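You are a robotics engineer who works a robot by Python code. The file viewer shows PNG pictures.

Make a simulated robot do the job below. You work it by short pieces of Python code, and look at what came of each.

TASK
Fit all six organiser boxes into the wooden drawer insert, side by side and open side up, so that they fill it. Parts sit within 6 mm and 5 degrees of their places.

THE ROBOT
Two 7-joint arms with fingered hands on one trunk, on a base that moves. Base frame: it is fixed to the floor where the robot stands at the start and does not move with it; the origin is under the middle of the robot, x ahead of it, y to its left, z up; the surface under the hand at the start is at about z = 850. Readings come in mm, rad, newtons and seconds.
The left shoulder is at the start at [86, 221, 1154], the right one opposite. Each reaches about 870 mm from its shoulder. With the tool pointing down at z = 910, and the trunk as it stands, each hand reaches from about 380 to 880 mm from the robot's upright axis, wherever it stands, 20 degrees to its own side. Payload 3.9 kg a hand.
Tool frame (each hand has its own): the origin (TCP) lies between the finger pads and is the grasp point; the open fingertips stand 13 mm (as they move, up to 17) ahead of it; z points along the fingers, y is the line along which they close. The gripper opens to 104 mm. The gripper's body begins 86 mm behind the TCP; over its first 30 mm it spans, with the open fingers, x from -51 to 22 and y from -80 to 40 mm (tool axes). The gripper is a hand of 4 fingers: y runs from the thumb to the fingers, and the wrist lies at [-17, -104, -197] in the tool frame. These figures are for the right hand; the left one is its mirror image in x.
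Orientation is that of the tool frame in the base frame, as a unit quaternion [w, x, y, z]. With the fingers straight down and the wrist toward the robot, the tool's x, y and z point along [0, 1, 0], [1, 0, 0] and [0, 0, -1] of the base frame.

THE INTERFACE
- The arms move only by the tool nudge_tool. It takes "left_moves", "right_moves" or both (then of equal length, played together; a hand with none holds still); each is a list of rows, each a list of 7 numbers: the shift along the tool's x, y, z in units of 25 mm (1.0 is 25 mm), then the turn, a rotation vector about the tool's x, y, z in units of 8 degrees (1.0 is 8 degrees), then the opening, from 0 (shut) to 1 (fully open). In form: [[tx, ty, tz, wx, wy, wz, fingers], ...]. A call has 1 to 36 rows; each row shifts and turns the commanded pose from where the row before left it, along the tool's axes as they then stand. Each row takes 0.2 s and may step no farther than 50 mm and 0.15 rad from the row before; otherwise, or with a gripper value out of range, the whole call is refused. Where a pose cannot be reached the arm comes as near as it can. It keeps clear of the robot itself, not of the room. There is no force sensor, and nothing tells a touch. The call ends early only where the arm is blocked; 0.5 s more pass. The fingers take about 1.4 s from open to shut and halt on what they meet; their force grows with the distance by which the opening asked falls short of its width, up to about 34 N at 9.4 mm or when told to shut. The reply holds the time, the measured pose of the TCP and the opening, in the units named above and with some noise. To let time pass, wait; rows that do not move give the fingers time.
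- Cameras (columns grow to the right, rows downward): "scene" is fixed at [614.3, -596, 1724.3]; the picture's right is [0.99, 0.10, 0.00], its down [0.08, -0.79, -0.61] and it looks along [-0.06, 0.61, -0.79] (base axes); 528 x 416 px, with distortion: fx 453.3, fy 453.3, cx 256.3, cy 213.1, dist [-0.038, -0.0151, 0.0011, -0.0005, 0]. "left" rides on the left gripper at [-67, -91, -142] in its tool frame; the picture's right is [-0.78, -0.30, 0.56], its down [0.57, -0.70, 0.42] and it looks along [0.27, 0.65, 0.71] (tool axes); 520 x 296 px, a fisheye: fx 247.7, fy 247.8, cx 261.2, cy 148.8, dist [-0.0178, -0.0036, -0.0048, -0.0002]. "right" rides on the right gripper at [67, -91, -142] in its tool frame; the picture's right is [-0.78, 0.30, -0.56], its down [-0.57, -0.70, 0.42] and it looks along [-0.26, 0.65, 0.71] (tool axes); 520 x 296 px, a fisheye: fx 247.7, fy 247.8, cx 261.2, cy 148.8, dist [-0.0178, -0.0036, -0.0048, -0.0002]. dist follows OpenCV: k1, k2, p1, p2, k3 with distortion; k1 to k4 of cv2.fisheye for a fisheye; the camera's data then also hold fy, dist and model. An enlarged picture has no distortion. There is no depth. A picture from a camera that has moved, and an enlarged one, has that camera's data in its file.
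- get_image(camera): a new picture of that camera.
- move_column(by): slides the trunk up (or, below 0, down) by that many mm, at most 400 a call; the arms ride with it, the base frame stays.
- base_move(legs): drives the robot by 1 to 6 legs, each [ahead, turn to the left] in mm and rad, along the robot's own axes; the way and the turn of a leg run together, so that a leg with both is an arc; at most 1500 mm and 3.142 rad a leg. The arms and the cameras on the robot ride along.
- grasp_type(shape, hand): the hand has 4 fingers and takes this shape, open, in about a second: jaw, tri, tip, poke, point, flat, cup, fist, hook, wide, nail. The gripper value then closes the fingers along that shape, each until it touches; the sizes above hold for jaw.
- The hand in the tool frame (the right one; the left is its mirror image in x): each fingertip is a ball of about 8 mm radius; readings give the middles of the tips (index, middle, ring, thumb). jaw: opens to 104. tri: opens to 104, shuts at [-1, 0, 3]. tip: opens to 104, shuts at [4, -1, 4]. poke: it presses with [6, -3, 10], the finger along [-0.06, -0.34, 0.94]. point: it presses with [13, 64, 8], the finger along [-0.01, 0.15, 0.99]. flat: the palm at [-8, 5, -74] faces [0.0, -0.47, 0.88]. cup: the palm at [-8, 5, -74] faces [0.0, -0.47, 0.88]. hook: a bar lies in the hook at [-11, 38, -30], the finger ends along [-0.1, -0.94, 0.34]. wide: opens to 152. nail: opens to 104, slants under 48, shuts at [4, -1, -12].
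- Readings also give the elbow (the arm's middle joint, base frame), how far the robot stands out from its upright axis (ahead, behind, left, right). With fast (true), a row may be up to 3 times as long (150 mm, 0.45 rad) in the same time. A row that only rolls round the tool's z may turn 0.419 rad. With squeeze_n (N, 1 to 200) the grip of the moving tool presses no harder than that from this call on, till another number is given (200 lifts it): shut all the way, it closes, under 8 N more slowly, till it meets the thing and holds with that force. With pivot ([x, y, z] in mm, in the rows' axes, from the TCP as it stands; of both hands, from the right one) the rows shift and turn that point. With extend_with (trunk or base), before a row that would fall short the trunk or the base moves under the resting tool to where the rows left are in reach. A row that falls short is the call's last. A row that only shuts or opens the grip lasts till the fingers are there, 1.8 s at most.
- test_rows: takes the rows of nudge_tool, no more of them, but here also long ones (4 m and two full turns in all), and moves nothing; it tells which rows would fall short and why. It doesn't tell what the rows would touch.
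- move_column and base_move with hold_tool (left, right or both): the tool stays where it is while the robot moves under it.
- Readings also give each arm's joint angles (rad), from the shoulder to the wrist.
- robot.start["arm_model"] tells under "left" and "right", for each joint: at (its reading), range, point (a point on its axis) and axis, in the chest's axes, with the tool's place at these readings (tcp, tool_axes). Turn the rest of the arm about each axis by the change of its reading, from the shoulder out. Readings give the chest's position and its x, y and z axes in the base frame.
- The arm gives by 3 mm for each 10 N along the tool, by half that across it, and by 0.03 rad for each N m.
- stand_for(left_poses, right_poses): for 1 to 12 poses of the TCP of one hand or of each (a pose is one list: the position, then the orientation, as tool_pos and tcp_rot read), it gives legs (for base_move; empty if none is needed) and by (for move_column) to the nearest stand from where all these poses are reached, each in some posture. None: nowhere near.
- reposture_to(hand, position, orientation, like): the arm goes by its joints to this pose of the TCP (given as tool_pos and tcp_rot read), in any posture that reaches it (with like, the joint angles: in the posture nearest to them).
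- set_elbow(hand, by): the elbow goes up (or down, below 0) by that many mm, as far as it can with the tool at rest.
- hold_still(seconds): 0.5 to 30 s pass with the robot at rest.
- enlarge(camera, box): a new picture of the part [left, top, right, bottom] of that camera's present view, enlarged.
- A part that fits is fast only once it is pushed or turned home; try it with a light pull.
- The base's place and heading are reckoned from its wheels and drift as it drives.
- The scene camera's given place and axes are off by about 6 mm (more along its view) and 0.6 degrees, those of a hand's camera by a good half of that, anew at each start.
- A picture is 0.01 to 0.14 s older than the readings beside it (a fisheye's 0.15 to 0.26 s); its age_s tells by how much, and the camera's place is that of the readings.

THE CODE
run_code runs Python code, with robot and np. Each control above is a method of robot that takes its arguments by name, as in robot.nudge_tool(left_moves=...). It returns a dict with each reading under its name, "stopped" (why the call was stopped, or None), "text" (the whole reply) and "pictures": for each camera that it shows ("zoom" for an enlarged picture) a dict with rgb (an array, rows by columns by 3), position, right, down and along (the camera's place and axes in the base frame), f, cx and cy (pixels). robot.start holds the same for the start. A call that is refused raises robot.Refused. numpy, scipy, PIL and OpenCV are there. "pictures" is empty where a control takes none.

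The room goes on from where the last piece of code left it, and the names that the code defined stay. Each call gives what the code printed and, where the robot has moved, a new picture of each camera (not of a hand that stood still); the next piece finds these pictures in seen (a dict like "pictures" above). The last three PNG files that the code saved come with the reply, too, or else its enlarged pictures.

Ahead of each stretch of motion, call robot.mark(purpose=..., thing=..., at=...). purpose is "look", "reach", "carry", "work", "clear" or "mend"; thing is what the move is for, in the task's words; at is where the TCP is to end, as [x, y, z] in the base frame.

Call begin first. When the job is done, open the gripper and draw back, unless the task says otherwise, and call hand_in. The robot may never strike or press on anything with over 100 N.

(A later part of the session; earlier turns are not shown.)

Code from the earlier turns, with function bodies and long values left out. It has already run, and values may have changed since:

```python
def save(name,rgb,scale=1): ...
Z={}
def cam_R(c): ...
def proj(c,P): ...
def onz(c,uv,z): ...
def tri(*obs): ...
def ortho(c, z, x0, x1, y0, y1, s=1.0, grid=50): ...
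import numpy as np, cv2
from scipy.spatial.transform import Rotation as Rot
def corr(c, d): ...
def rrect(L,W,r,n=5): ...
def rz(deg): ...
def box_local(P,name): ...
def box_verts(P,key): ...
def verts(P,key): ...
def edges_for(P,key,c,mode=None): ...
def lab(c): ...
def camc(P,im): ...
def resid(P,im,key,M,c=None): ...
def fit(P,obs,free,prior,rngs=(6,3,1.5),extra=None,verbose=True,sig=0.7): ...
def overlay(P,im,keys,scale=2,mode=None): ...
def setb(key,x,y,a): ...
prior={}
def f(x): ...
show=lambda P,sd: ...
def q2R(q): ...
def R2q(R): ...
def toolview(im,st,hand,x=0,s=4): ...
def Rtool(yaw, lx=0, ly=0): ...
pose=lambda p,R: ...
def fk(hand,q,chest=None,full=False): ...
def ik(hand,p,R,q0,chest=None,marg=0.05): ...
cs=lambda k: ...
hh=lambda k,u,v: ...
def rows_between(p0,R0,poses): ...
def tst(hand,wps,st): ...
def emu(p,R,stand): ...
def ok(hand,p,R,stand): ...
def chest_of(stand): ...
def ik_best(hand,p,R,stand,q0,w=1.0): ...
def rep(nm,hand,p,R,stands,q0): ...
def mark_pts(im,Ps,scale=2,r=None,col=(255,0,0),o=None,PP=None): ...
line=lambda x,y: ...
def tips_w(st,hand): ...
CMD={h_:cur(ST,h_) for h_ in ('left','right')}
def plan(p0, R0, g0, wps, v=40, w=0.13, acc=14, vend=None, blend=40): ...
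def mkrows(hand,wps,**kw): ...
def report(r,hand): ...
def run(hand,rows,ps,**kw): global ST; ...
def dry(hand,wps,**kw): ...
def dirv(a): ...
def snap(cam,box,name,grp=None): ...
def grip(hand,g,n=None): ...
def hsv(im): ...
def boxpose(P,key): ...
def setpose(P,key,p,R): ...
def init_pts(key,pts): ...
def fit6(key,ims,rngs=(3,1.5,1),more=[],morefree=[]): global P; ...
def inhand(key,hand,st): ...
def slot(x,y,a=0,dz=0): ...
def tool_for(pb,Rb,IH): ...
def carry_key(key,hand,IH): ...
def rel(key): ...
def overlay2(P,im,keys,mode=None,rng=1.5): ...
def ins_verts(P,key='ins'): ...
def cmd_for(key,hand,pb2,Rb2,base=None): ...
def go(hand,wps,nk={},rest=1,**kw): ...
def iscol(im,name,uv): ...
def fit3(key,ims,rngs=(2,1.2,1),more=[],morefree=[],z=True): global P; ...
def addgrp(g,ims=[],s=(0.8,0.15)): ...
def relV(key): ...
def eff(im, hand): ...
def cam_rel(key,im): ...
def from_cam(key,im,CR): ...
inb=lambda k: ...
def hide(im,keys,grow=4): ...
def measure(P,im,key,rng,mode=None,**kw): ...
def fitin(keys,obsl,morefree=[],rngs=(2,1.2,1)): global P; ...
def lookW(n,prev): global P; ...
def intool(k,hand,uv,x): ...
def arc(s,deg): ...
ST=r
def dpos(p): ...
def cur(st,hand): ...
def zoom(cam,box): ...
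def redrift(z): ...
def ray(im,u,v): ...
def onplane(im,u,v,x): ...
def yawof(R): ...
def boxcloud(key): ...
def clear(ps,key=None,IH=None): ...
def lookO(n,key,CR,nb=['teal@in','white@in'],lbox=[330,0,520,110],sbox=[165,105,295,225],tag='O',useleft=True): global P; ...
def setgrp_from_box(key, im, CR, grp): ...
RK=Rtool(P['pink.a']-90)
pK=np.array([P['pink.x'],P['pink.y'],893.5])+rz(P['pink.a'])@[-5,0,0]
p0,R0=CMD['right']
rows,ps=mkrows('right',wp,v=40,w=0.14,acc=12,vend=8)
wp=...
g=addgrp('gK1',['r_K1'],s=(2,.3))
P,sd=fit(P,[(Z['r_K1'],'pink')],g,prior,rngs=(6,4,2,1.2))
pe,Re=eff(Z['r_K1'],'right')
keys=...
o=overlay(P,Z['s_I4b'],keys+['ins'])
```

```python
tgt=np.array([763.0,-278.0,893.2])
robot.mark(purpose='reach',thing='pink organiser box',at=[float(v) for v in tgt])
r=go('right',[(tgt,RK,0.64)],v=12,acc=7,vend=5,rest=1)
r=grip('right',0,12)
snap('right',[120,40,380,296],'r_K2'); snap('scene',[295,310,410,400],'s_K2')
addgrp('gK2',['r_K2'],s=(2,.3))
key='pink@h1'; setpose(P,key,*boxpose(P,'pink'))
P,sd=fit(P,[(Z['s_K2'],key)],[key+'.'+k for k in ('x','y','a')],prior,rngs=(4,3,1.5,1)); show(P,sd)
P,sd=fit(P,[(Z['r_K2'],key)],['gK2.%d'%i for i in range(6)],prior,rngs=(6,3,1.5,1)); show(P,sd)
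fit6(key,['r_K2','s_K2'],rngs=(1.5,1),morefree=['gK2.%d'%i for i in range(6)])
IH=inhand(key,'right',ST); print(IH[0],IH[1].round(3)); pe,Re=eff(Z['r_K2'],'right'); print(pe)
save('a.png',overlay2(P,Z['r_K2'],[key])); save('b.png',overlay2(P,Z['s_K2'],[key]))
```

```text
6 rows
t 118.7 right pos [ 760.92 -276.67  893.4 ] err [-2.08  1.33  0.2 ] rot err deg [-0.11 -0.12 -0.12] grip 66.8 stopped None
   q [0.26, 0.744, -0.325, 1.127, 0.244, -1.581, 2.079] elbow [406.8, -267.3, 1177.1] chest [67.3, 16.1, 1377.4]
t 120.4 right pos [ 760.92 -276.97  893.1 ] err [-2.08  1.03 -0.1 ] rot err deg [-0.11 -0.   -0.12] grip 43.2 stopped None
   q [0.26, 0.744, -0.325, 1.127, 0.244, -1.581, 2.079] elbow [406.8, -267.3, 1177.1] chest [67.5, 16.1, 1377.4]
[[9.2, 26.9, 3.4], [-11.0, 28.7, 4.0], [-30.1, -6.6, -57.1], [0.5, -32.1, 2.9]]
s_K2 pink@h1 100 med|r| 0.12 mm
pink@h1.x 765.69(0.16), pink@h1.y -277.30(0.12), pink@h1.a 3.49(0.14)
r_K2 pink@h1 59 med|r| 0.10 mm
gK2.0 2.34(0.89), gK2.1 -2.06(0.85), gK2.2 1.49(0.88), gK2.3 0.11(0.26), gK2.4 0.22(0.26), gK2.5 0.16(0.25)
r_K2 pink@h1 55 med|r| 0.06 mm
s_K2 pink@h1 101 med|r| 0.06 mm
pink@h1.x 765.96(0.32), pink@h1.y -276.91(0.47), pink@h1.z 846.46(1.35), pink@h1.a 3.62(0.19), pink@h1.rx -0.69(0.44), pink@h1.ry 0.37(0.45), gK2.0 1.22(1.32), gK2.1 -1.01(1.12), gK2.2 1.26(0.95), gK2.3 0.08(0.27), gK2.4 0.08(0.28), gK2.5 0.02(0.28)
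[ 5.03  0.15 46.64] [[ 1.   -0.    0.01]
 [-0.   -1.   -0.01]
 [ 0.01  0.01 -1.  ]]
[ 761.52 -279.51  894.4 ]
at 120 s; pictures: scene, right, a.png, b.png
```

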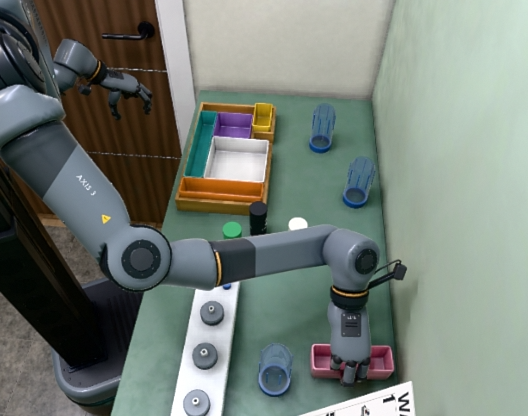

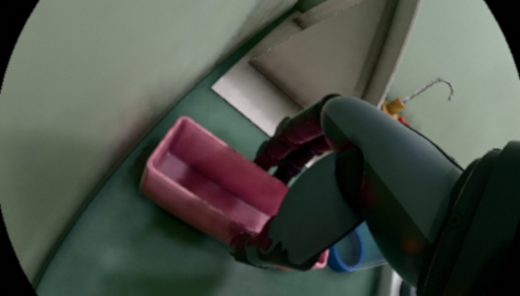

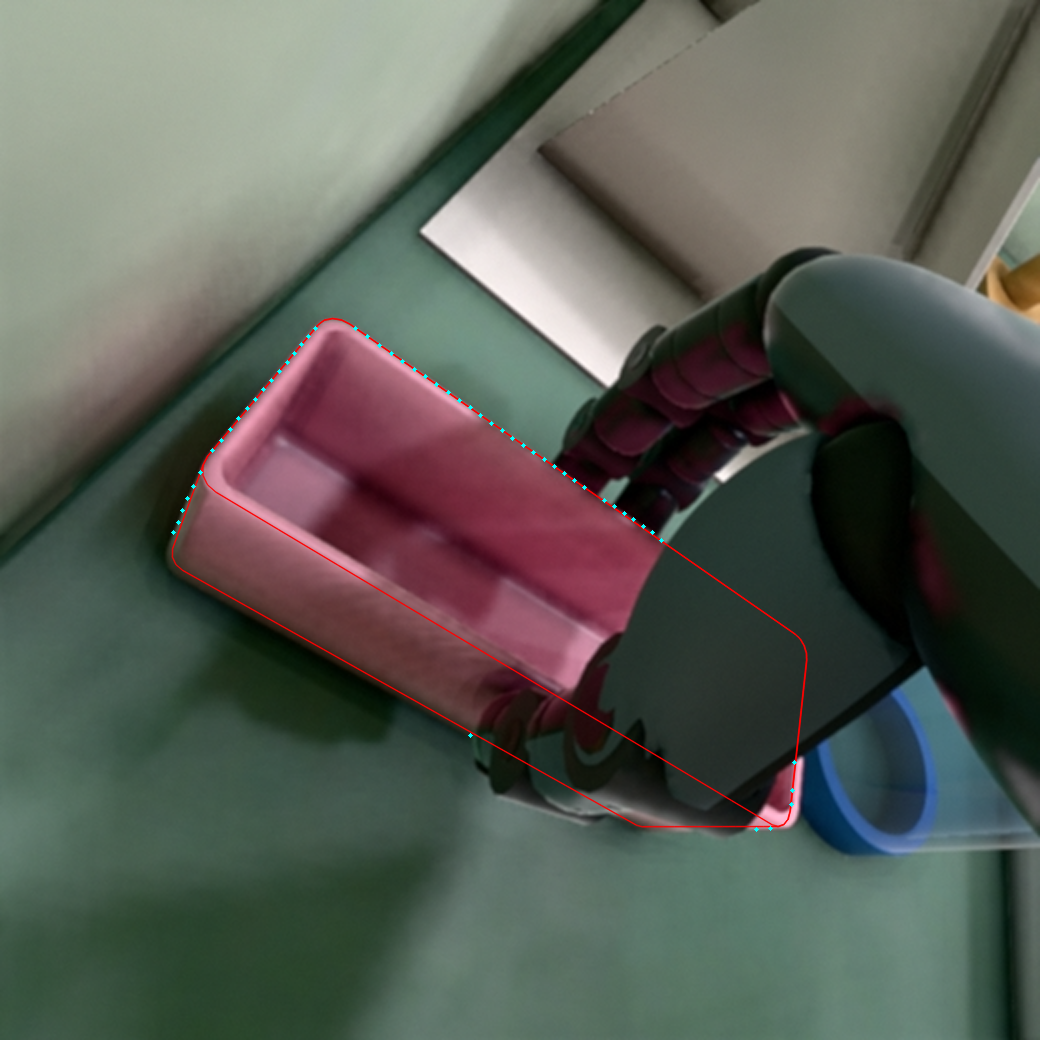

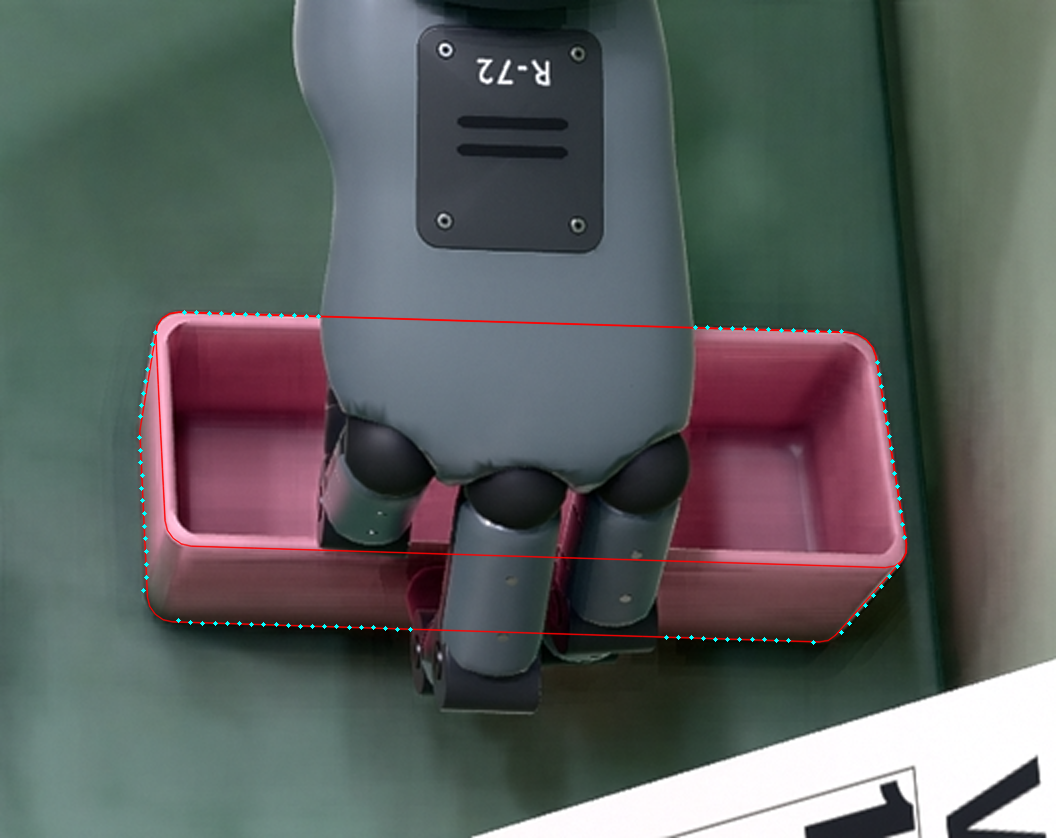

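```python
P[key+'.x'],P[key+'.y'],P[key+'.z'],P[key+'.a'],P[key+'.rx'],P[key+'.ry']=765.69,-277.3,P['zt'],3.49,0,0
P,sd=fit(P,[(Z['r_K2'],key)],['gK2.%d'%i for i in range(6)],prior,rngs=(2,1.5,1)); CRK=cam_rel(key,'r_K2')
IH=inhand(key,'right',ST); print(IH[0])
pt,Rt=tool_for(*slot(-26.3,152.5,180,62),IH); print(pt,'tool yaw',yawof(Rt),'z axis',Rt[:,2])
p0=CMD['right'][0]
wp=[(p0+[-2,3,45],RK,0,20),(np.array([742,-215,1018.]),Rtool(-78),0,60),(np.array([620,60,1030.]),Rtool(0),0,120),(pt+[8,-22,48],Rtool(86),0,40),(pt,Rt,0)]
kw=dict(v=42,w=0.14,acc=10,vend=6)
rows,ps=mkrows('right',wp,**kw); clear(ps,key,IH); dry('right',wp,**kw)
```

```text
r_K2 pink@h1 61 med|r| 0.12 mm
[ 4.74  0.52 44.88]
[447.11 408.97 959.68] tool yaw 89.7042211406919 z axis [ 0.  0. -1.]
[ 763. -278.  900.]  -86 obs   40(5) wall   17 zmin  856 | obs   60(5) wall   13 zmin  888
[ 762. -276.  917.]  -86 obs   40(5) wall   17 zmin  873 | obs   59(5) wall   13 zmin  905
[ 760. -270.  942.]  -86 obs   39(5) wall   20 zmin  898 | obs   57(5) wall   16 zmin  930
[ 753. -250.  971.]  -83 obs   40(5) wall   25 zmin  927 | obs   55(5) wall   27 zmin  959
[ 744. -223. 1000.]  -80 obs   49(5) wall   34 zmin  956 | obs   59(5) wall   41 zmin  988
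[ 733. -196. 1014.]  -74 obs   61(5) wall   44 zmin  970 | obs   72(5) wall   61 zmin 1002
[ 723. -171. 1019.]  -66 obs   74(5) wall   55 zmin  976 | obs   86(5) wall   85 zmin 1007
[ 711. -144. 1021.]  -58 obs   91(5) wall   69 zmin  977 | obs   99(0) wall   94 zmin 1009
[ 698. -117. 1022.]  -50 obs   72(0) wall   85 zmin  978 | obs   77(0) wall  101 zmin 1010
[ 686.  -89. 1024.]  -42 obs   46(0) wall  102 zmin  980 | obs   66(0) wall  109 zmin 1012
[ 674.  -61. 1025.]  -34 obs   34(0) wall  121 zmin  981 | obs   66(0) wall  118 zmin 1013
[ 662.  -34. 1026.]  -27 obs   35(0) wall  141 zmin  982 | obs   68(0) wall  129 zmin 1014
[ 649.   -6. 1027.]  -19 obs   36(0) wall  162 zmin  983 | obs   71(0) wall  141 zmin 1015
[ 637.   21. 1027.]  -11 obs   36(0) wall  184 zmin  983 | obs   69(1) wall  155 zmin 1015
[ 624.   48. 1027.]   -3 obs   36(0) wall  207 zmin  983 | obs   68(0) wall  170 zmin 1015
[ 610.   77. 1027.]    5 obs   37(1) wall  219 zmin  983 | obs   68(1) wall  181 zmin 1015
[ 596.  107. 1026.]   13 obs   36(1) wall  225 zmin  982 | obs   67(1) wall  190 zmin 1014
[ 581.  137. 1024.]   20 obs   43(1) wall  231 zmin  981 | obs   74(1) wall  200 zmin 1012
[ 566.  167. 1023.]   28 obs   64(1) wall  239 zmin  979 | obs   89(1) wall  213 zmin 1011
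[ 551.  197. 1021.]   36 obs   91(1) wall  248 zmin  977 | obs  109(1) wall  226 zmin 1009
[ 536.  227. 1019.]   44 obs  123(1) wall  258 zmin  975 | obs  129(3) wall  242 zmin 1007
[ 521.  256. 1017.]   52 obs  125(3) wall  269 zmin  973 | obs  115(3) wall  259 zmin 1005
[ 506.  286. 1015.]   59 obs  113(3) wall  281 zmin  971 | obs  113(3) wall  277 zmin 1003
[ 491.  316. 1013.]   67 obs  113(3) wall  295 zmin  969 | obs  124(3) wall  297 zmin 1001
[ 477.  344. 1011.]   75 obs  126(3) wall  310 zmin  967 | obs  145(3) wall  317 zmin  999
[ 465.  367. 1008.]   81 obs  143(3) wall  322 zmin  964 | obs  167(3) wall  334 zmin  996
[ 458.  382. 1001.]   86 obs  151(3) wall  331 zmin  957 | obs  171(3) wall  347 zmin  989
[452. 397. 986.]   88 obs  159(3) wall  338 zmin  943 | obs  176(3) wall  355 zmin  974
[449. 403. 972.]   89 obs  162(3) wall  341 zmin  929 | obs  178(3) wall  358 zmin  960
[448. 407. 963.]   89 obs  164(3) wall  342 zmin  920 | obs  179(3) wall  361 zmin  951
[447. 409. 960.]   90 obs  165(3) wall  343 zmin  916 | obs  180(3) wall  362 zmin  948
31 every row is in reach
right fingertips at the last pose, as now bent (base frame): [[441.0, 435.0, 956.0], [461.0, 436.0, 956.0], [479.0, 399.0, 1017.0], [449.0, 375.0, 957.0]]
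at 120 s; pictures: scene
```

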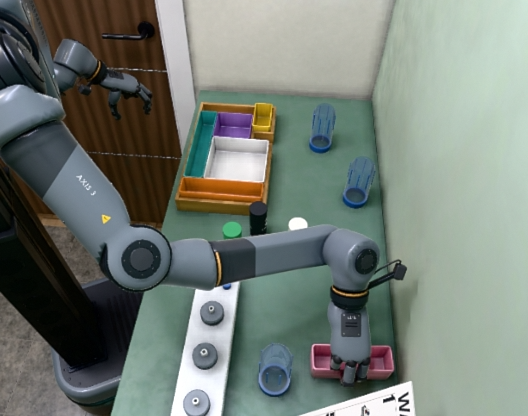

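```python
robot.mark(purpose='carry',thing='pink organiser box',at=[float(v) for v in tool_for(*slot(-25,150,180,20),IH)[0]])
r=go('right',wp,rest=2,**kw)
snap('right',[100,40,380,296],'r_K3'); snap('scene',[180,75,295,175],'s_K3'); snap('left',[220,0,400,100],'l_K3')
key='pink@h2'; carry_key(key,'right',IH); print(rel(key)); Z['l_K3']['grp']='glO5'
save('a.png',overlay(P,Z['r_K3'],[key,'ins']+keys[:3])); save('b.png',overlay(P,Z['s_K3'],[key,'ins']+keys)); save('c.png',overlay(P,Z['l_K3'],[key,'ins','teal@in']))
```

```text
33 rows
t 127.1 right pos [448.31 411.29 959.6 ] err [ 1.2   2.32 -0.08] rot err deg [-0.11 -0.11 -0.51] grip 41.5 stopped None
   q [0.881, 0.258, -1.264, 1.435, 0.719, -0.831, 0.318] elbow [452.3, -47.6, 1202.4] chest [66.9, 17.0, 1377.7]
[-25.02 154.78  61.91 179.49   0.11   0.11]
at 127 s; pictures: scene, right, a.png, b.png, c.png
```

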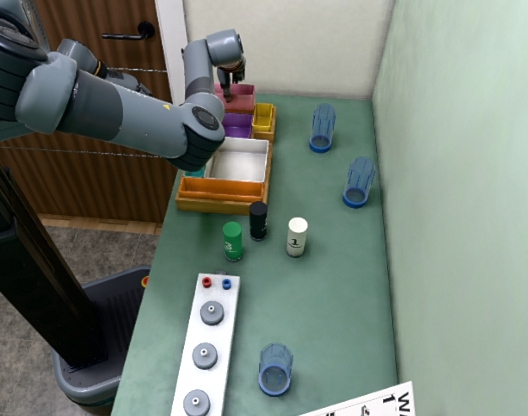

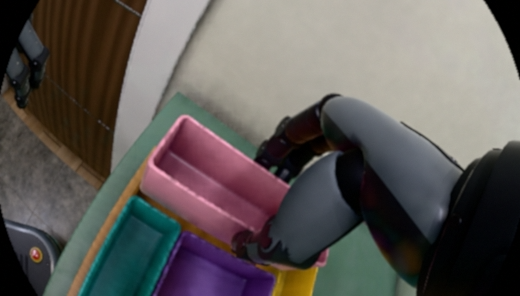

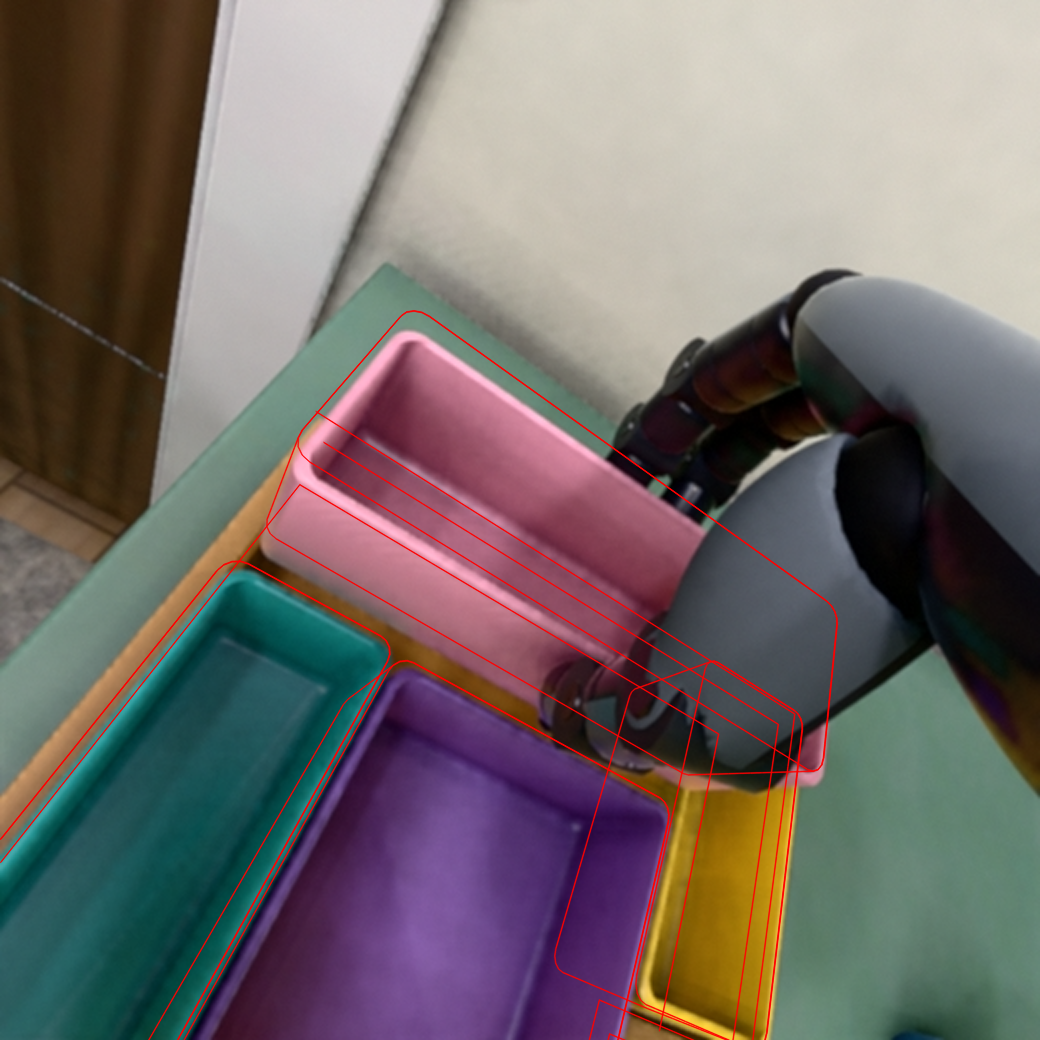

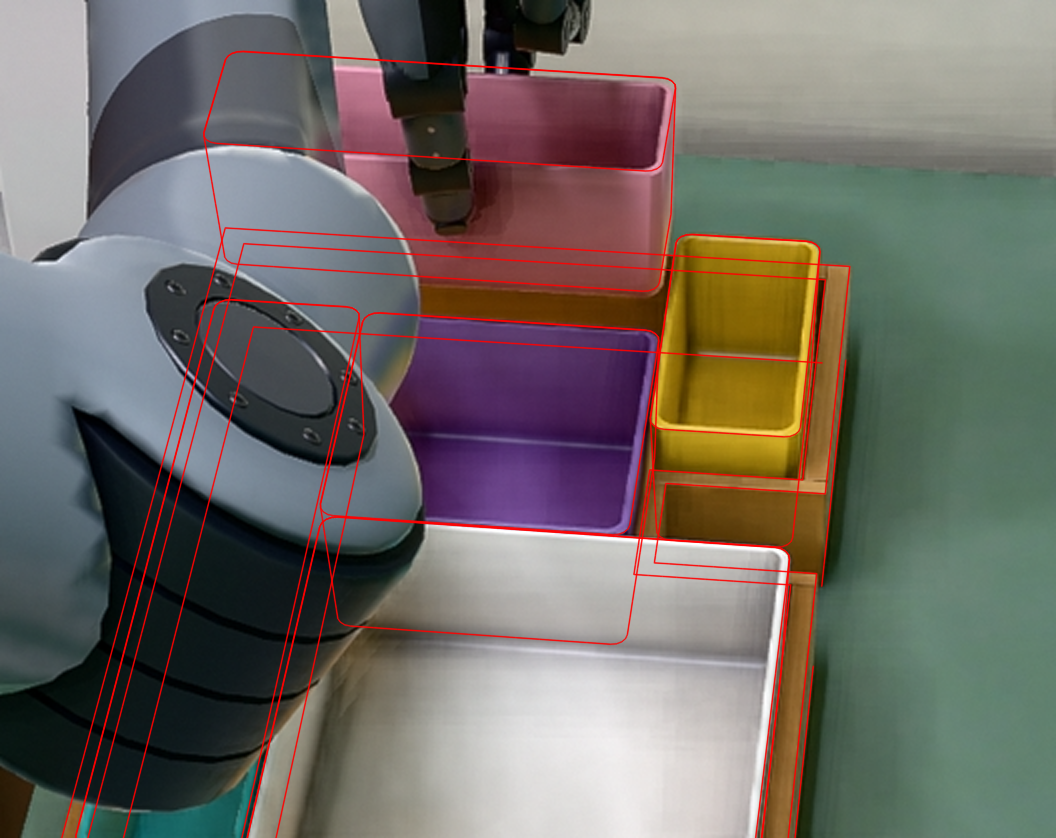

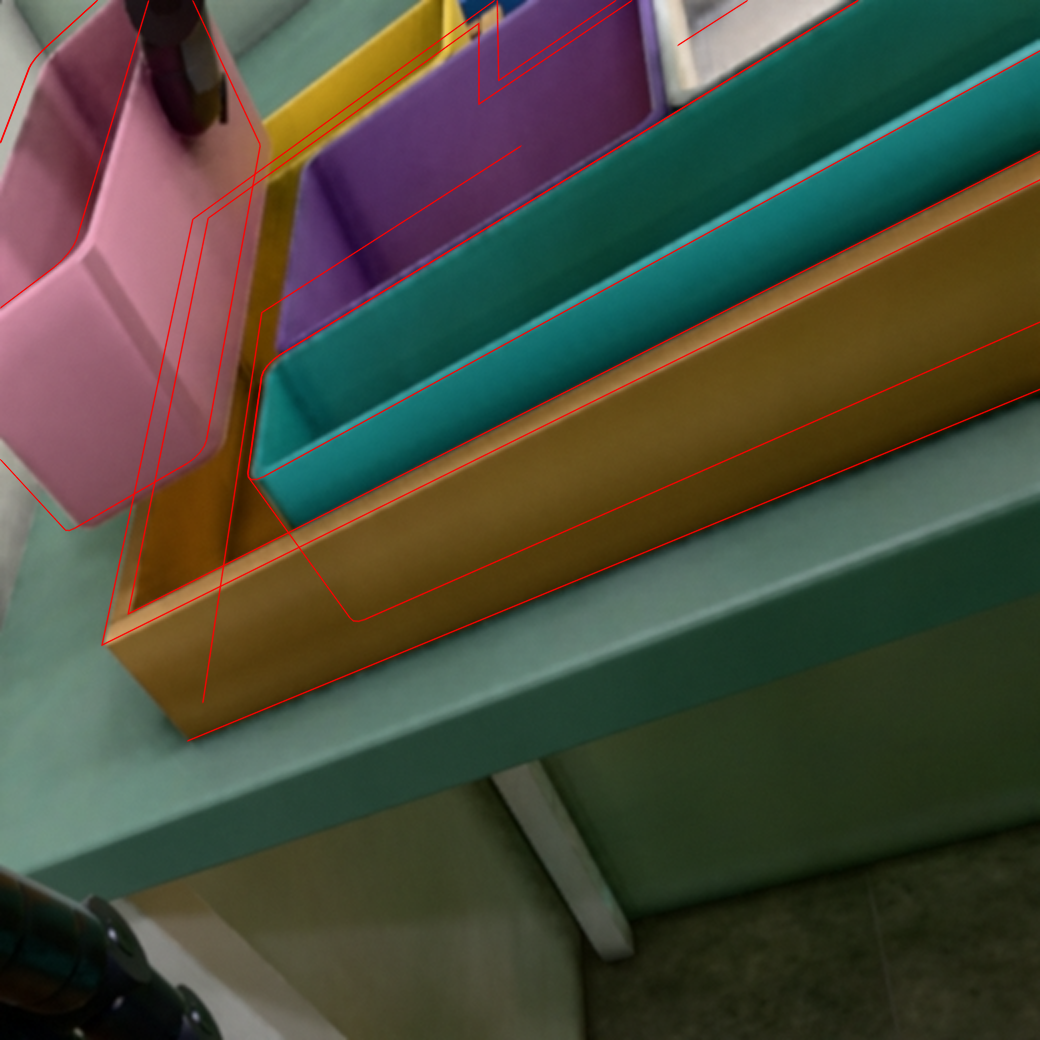

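```python
def lookK(n,key,guess,CR,shoot=True):
    global P
    a,s_,l='r_K%d'%n,'s_K%d'%n,'l_K%d'%n
    if shoot: snap('right',[100,40,380,296],a); snap('scene',[195,75,285,145],s_); snap('left',[190,0,350,95],l)
    gw=addgrp('gK%d'%n,[a],s=(3,.35)); gl=addgrp('glK%d'%n,[l],s=(1.5,.25))
    setpose(P,key,*guess); setgrp_from_box(key,a,CR,gw)
    for k in (a,l,s_): hide(Z[k],[key])
    P,sd=fit(P,[(Z[a],k) for k in ('ins','purple@in','yellow@in')]+[(Z[l],k) for k in ('ins','purple@in','yellow@in')],gw+gl,prior,rngs=(2.5,1.5,1.2)); show(P,sd)
    from_cam(key,a,CR); print('carried',rel(key))
    fit6(key,[a,s_,l],rngs=(2.5,1.5,1)); print(rel(key))
    P,sd=fit(P,[(Z[a],'teal@in'),(Z[l],'teal@in')],['teal@in.x','teal@in.y'],prior,rngs=(2.5,1.5,1)); print('teal',rel('teal@in'))
    V=relV(key); b=V[V[:,2]<V[:,2].min()+3]; print('bottom x',b[:,0].min(),b[:,0].max(),'y',b[:,1].min(),b[:,1].max(),'z',b[:,2].min())
    save('a.png',overlay2(P,Z[a],[key,'ins']+keys[:3])); save('b.png',overlay2(P,Z[l],[key,'ins','teal@in'])); save('c.png',overlay2(P,Z[s_],[key,'yellow@in']))
    return cam_rel(key,a)
snap('left',[190,0,350,95],'l_K3')
CRK2=lookK(3,'pink@h2',slot(-25.3,151.5,179.5,62),CRK,shoot=False)
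```

```text
r_K3 ins 4 med|r| 0.26 mm
r_K3 purple@in 65 med|r| 0.16 mm
r_K3 yellow@in 24 med|r| 0.11 mm
l_K3 ins 190 med|r| 0.16 mm
l_K3 purple@in 23 med|r| 0.07 mm
gK3.0 -1.22(1.16), gK3.1 -1.06(0.99), gK3.2 1.17(0.88), gK3.3 0.04(0.26), gK3.4 0.10(0.26), gK3.5 -0.06(0.25), glK3.0 0.14(0.89), glK3.1 0.18(0.59), glK3.2 0.01(0.91), glK3.3 -0.01(0.12), glK3.4 -0.03(0.13), glK3.5 0.01(0.10)
carried [-24.3  152.06  57.54 179.59   0.51   0.2 ]
r_K3 pink@h2 80 med|r| 0.12 mm
s_K3 pink@h2 27 med|r| 0.33 mm
l_K3 pink@h2 77 med|r| 0.09 mm
pink@h2.x 444.26(0.26), pink@h2.y 409.09(0.28), pink@h2.z 912.98(0.25), pink@h2.a 179.79(0.29), pink@h2.rx 0.03(0.52), pink@h2.ry 0.22(0.27)
[ -24.42  151.99   60.18 -179.97    0.03    0.22]
r_K3 teal@in 80 med|r| 0.07 mm
l_K3 teal@in 61 med|r| 0.05 mm
teal [-74.67   2.95   1.29  90.12   0.     0.  ]
bottom x -97.28875909745588 48.44223478288511 y 129.12804000308347 174.8593858976676 z 61.00526107258588
at 127 s; pictures: a.png, b.png, c.png
```

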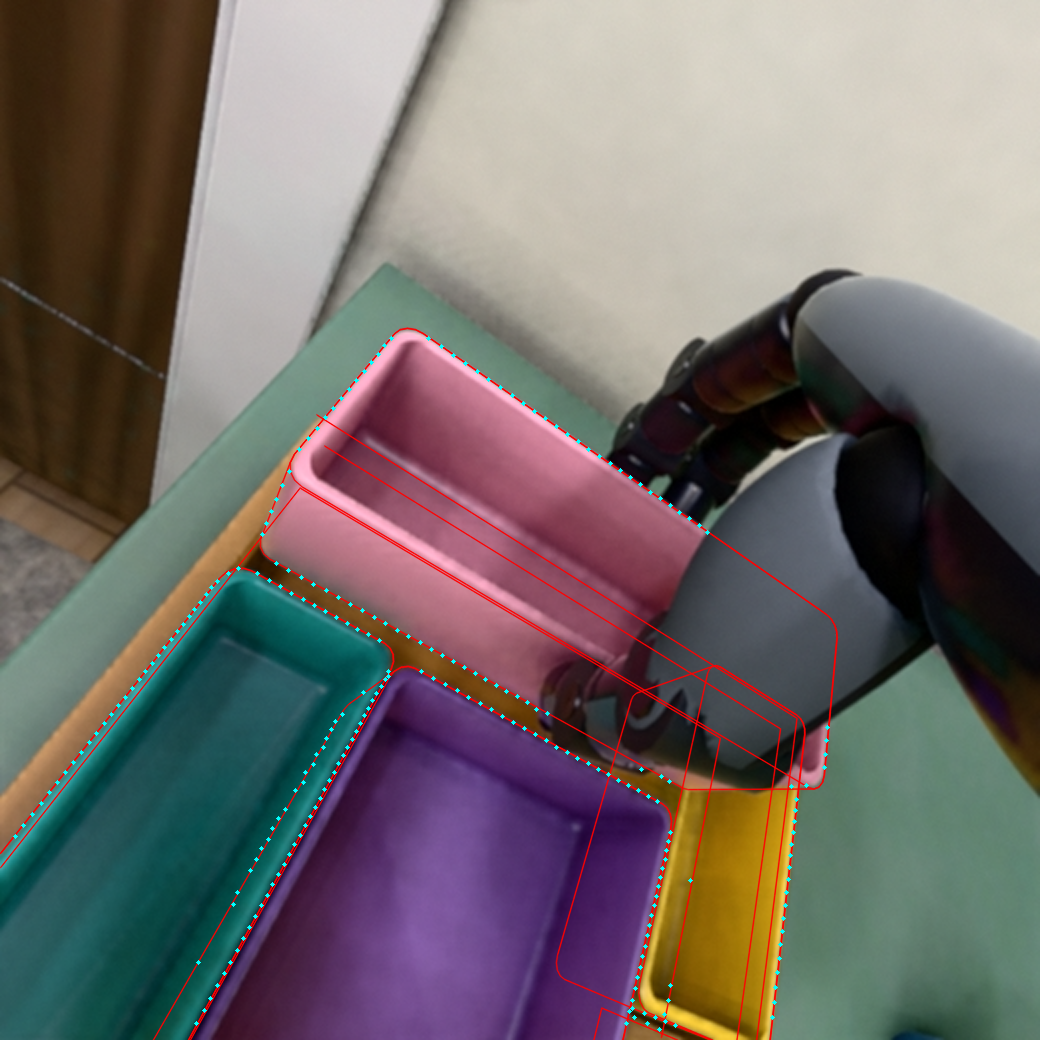

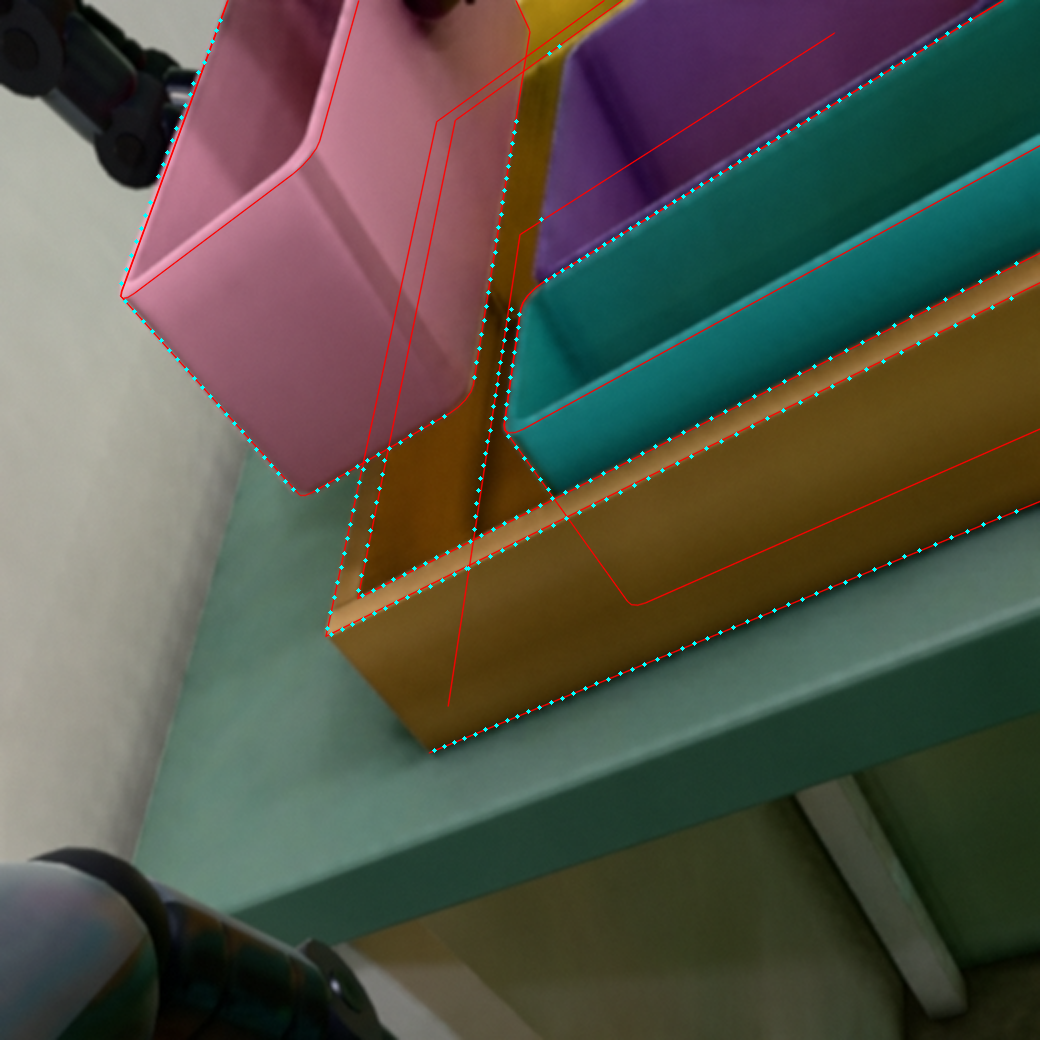

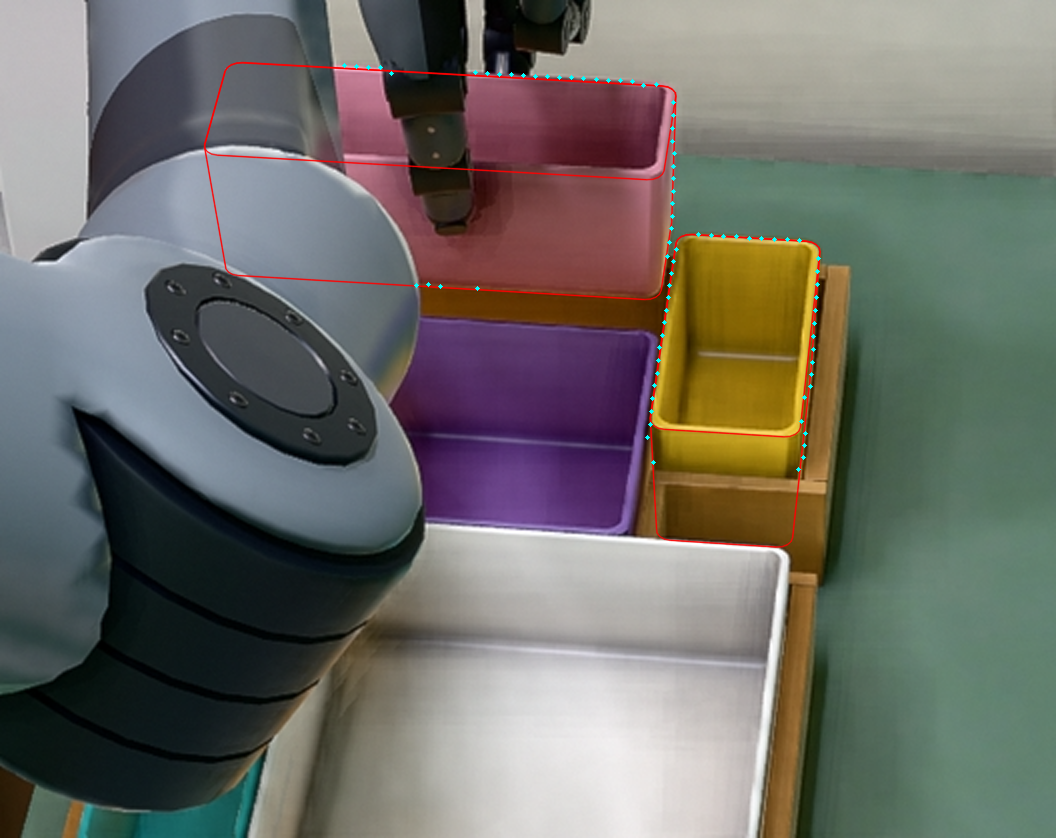

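```python
key='pink@h2'; P[key+'.x']-=0.25; P[key+'.z']+=0.3
Rc=CMD['right'][1]; d=lambda x,y,z: CMD['right'][0]+slot(x,y,0,z)[0]-boxpose(P,key)[0]
wp=[(d(-26.6,153.2,56),Rc,0,2),(d(-26.6,153.2,48.5),Rc,0,2),(d(-25.2,150.0,42),Rc,0)]
r=go('right',wp,v=4,acc=3,vend=2,rest=2)
CRK3=lookK(4,'pink@h3',slot(-25.2,150.3,180,42),CRK2)
```

```text
9 rows
t 129.2 right pos [449.53 409.   941.2 ] err [ 2.95  2.02 -0.01] rot err deg [-0.11 -0.11 -0.51] grip 41.5 stopped None
   q [0.859, 0.243, -1.279, 1.393, 0.703, -0.794, 0.307] elbow [447.2, -45.3, 1200.4] chest [67.0, 16.8, 1377.7]
r_K4 ins 11 med|r| 0.25 mm
r_K4 purple@in 32 med|r| 0.14 mm
r_K4 yellow@in 29 med|r| 0.05 mm
l_K4 ins 153 med|r| 0.17 mm
l_K4 purple@in 5 med|r| 0.09 mm
gK4.0 -0.86(1.11), gK4.1 -1.62(1.31), gK4.2 -0.29(1.11), gK4.3 0.05(0.30), gK4.4 0.10(0.24), gK4.5 -0.01(0.28), glK4.0 0.04(1.02), glK4.1 0.29(0.69), glK4.2 -0.23(0.98), glK4.3 -0.02(0.13), glK4.4 -0.01(0.16), glK4.5 0.06(0.13)
carried [ -25.5   150.02   42.96 -179.99    0.01    0.1 ]
r_K4 pink@h3 50 med|r| 0.20 mm
s_K4 pink@h3 50 med|r| 0.09 mm
l_K4 pink@h3 67 med|r| 0.13 mm
pink@h3.x 444.08(0.26), pink@h3.y 408.37(0.35), pink@h3.z 894.22(0.25), pink@h3.a 180.30(0.26), pink@h3.rx -0.63(0.61), pink@h3.ry -0.41(0.24)
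[ -24.59  151.28   41.42 -179.47   -0.63   -0.41]
l_K4 teal@in 47 med|r| 0.02 mm
teal [-74.48   1.55   1.29  90.12   0.     0.  ]
bottom x -97.60348028763879 48.43319403197621 y 127.79828586088581 174.7325736794296 z 41.79358241299349
at 129 s; pictures: scene, right, a.png, b.png, c.png
```

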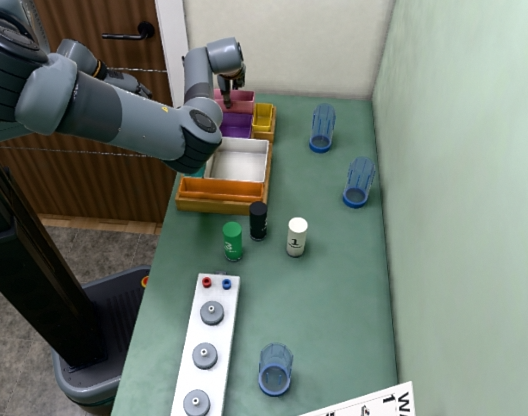

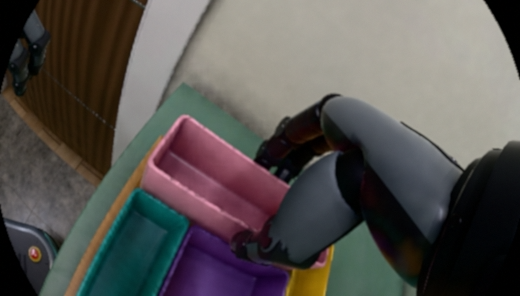

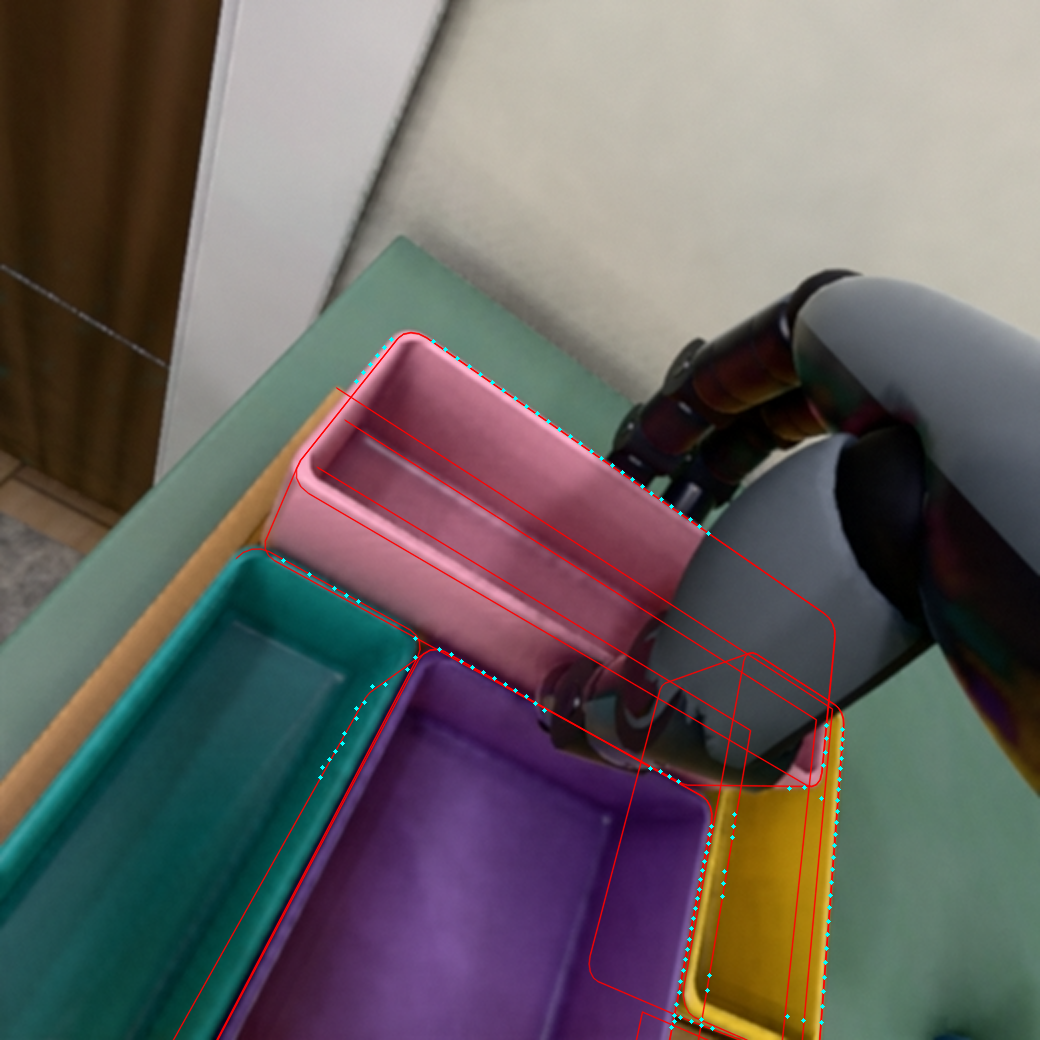

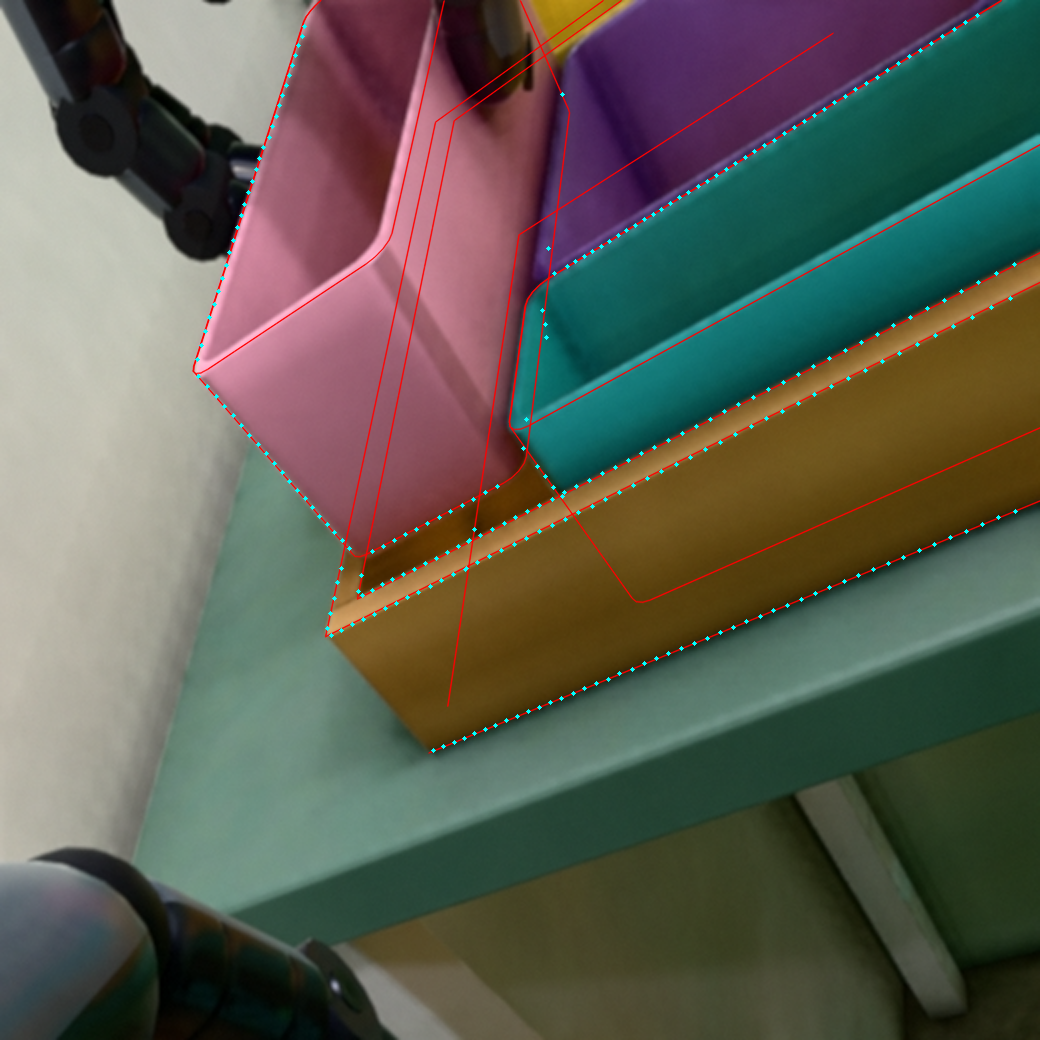

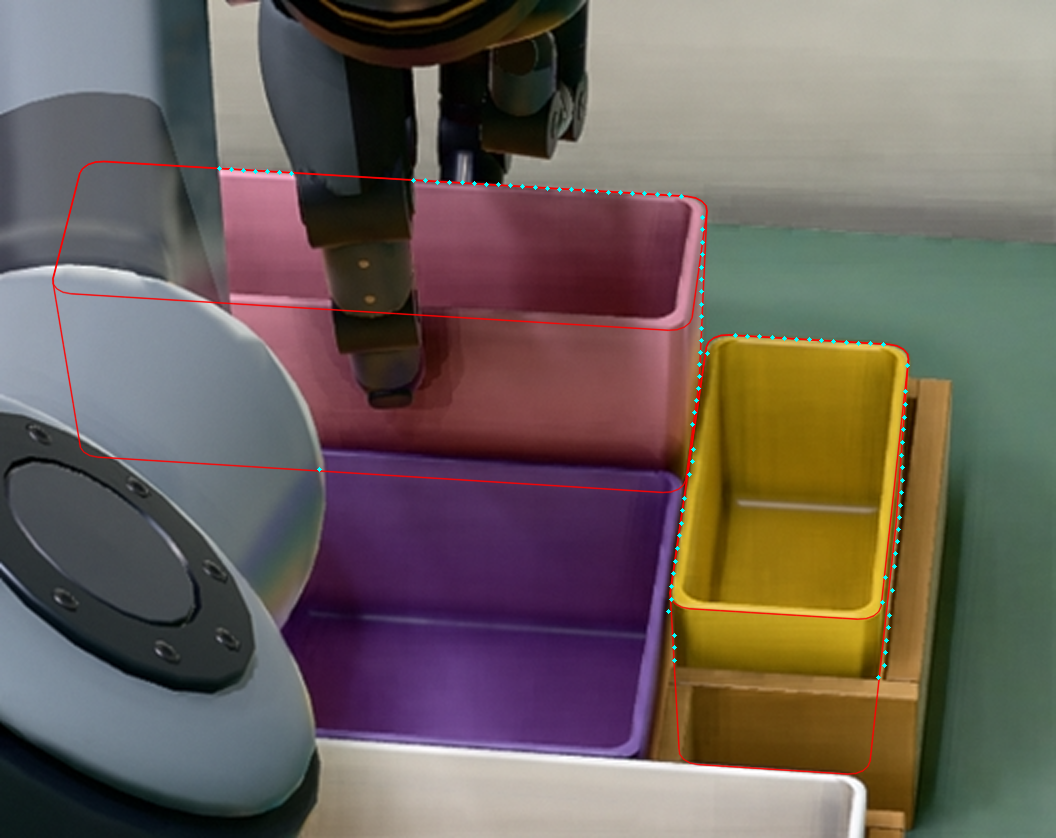

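```python
p0=CMD['right'][0]
wp=[(p0+[-0.3,-1.3,-1.5],Rc,0,1),(p0+[-0.5,-1.3,-9],Rc,0,0)]
r=go('right',wp,v=2.5,acc=2,vend=3,rest=0)
```

```text
5 rows
t 130.5 right pos [446.84 407.08 933.5 ] err [0.77 1.4  1.29] rot err deg [-0.11 -0.11 -0.51] grip 41.5 stopped None
   q [0.846, 0.239, -1.286, 1.379, 0.695, -0.777, 0.304] elbow [445.7, -47.9, 1197.4] chest [67.0, 17.0, 1377.7]
at 131 s; pictures: scene, right
```

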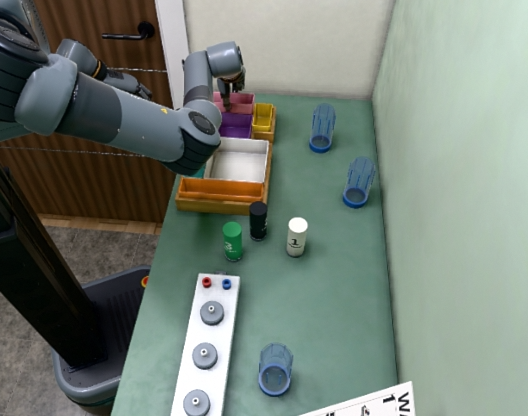

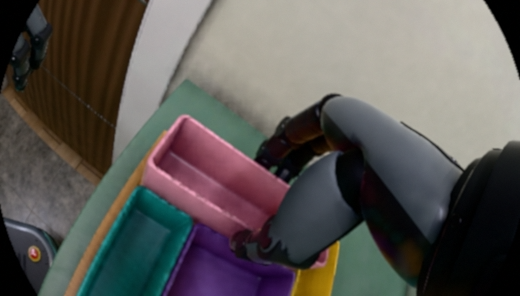

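```python
CRK4=lookK(5,'pink@h4',slot(-25.6,149.8,180.3,33.5),CRK3)
```

```text
r_K5 ins 12 med|r| 0.46 mm
r_K5 purple@in 31 med|r| 0.11 mm
r_K5 yellow@in 30 med|r| 0.04 mm
l_K5 ins 133 med|r| 0.16 mm
l_K5 purple@in 5 med|r| 0.03 mm
gK5.0 -0.54(1.08), gK5.1 -2.92(1.27), gK5.2 -1.28(1.10), gK5.3 0.11(0.30), gK5.4 0.05(0.23), gK5.5 -0.04(0.28), glK5.0 0.00(1.02), glK5.1 0.17(0.63), glK5.2 -0.49(1.02), glK5.3 -0.03(0.12), glK5.4 -0.04(0.16), glK5.5 0.12(0.13)
carried [ -26.08  149.4    35.04 -179.41   -0.74   -0.4 ]
r_K5 pink@h4 47 med|r| 0.28 mm
s_K5 pink@h4 34 med|r| 0.38 mm
l_K5 pink@h4 49 med|r| 0.20 mm
pink@h4.x 443.26(0.30), pink@h4.y 405.85(0.56), pink@h4.z 887.29(0.33), pink@h4.a -180.16(0.30), pink@h4.rx 0.85(0.91), pink@h4.ry -0.55(0.32)
[ -25.4   148.76   34.48 -179.93    0.85   -0.55]
l_K5 teal@in 41 med|r| 0.03 mm
teal [-74.23  -0.54   1.29  90.12   0.     0.  ]
bottom x -98.27159092078519 47.48351866692937 y 125.86289005446218 171.68317238888767 z 34.59185063998325
at 131 s; pictures: a.png, b.png, c.png
```

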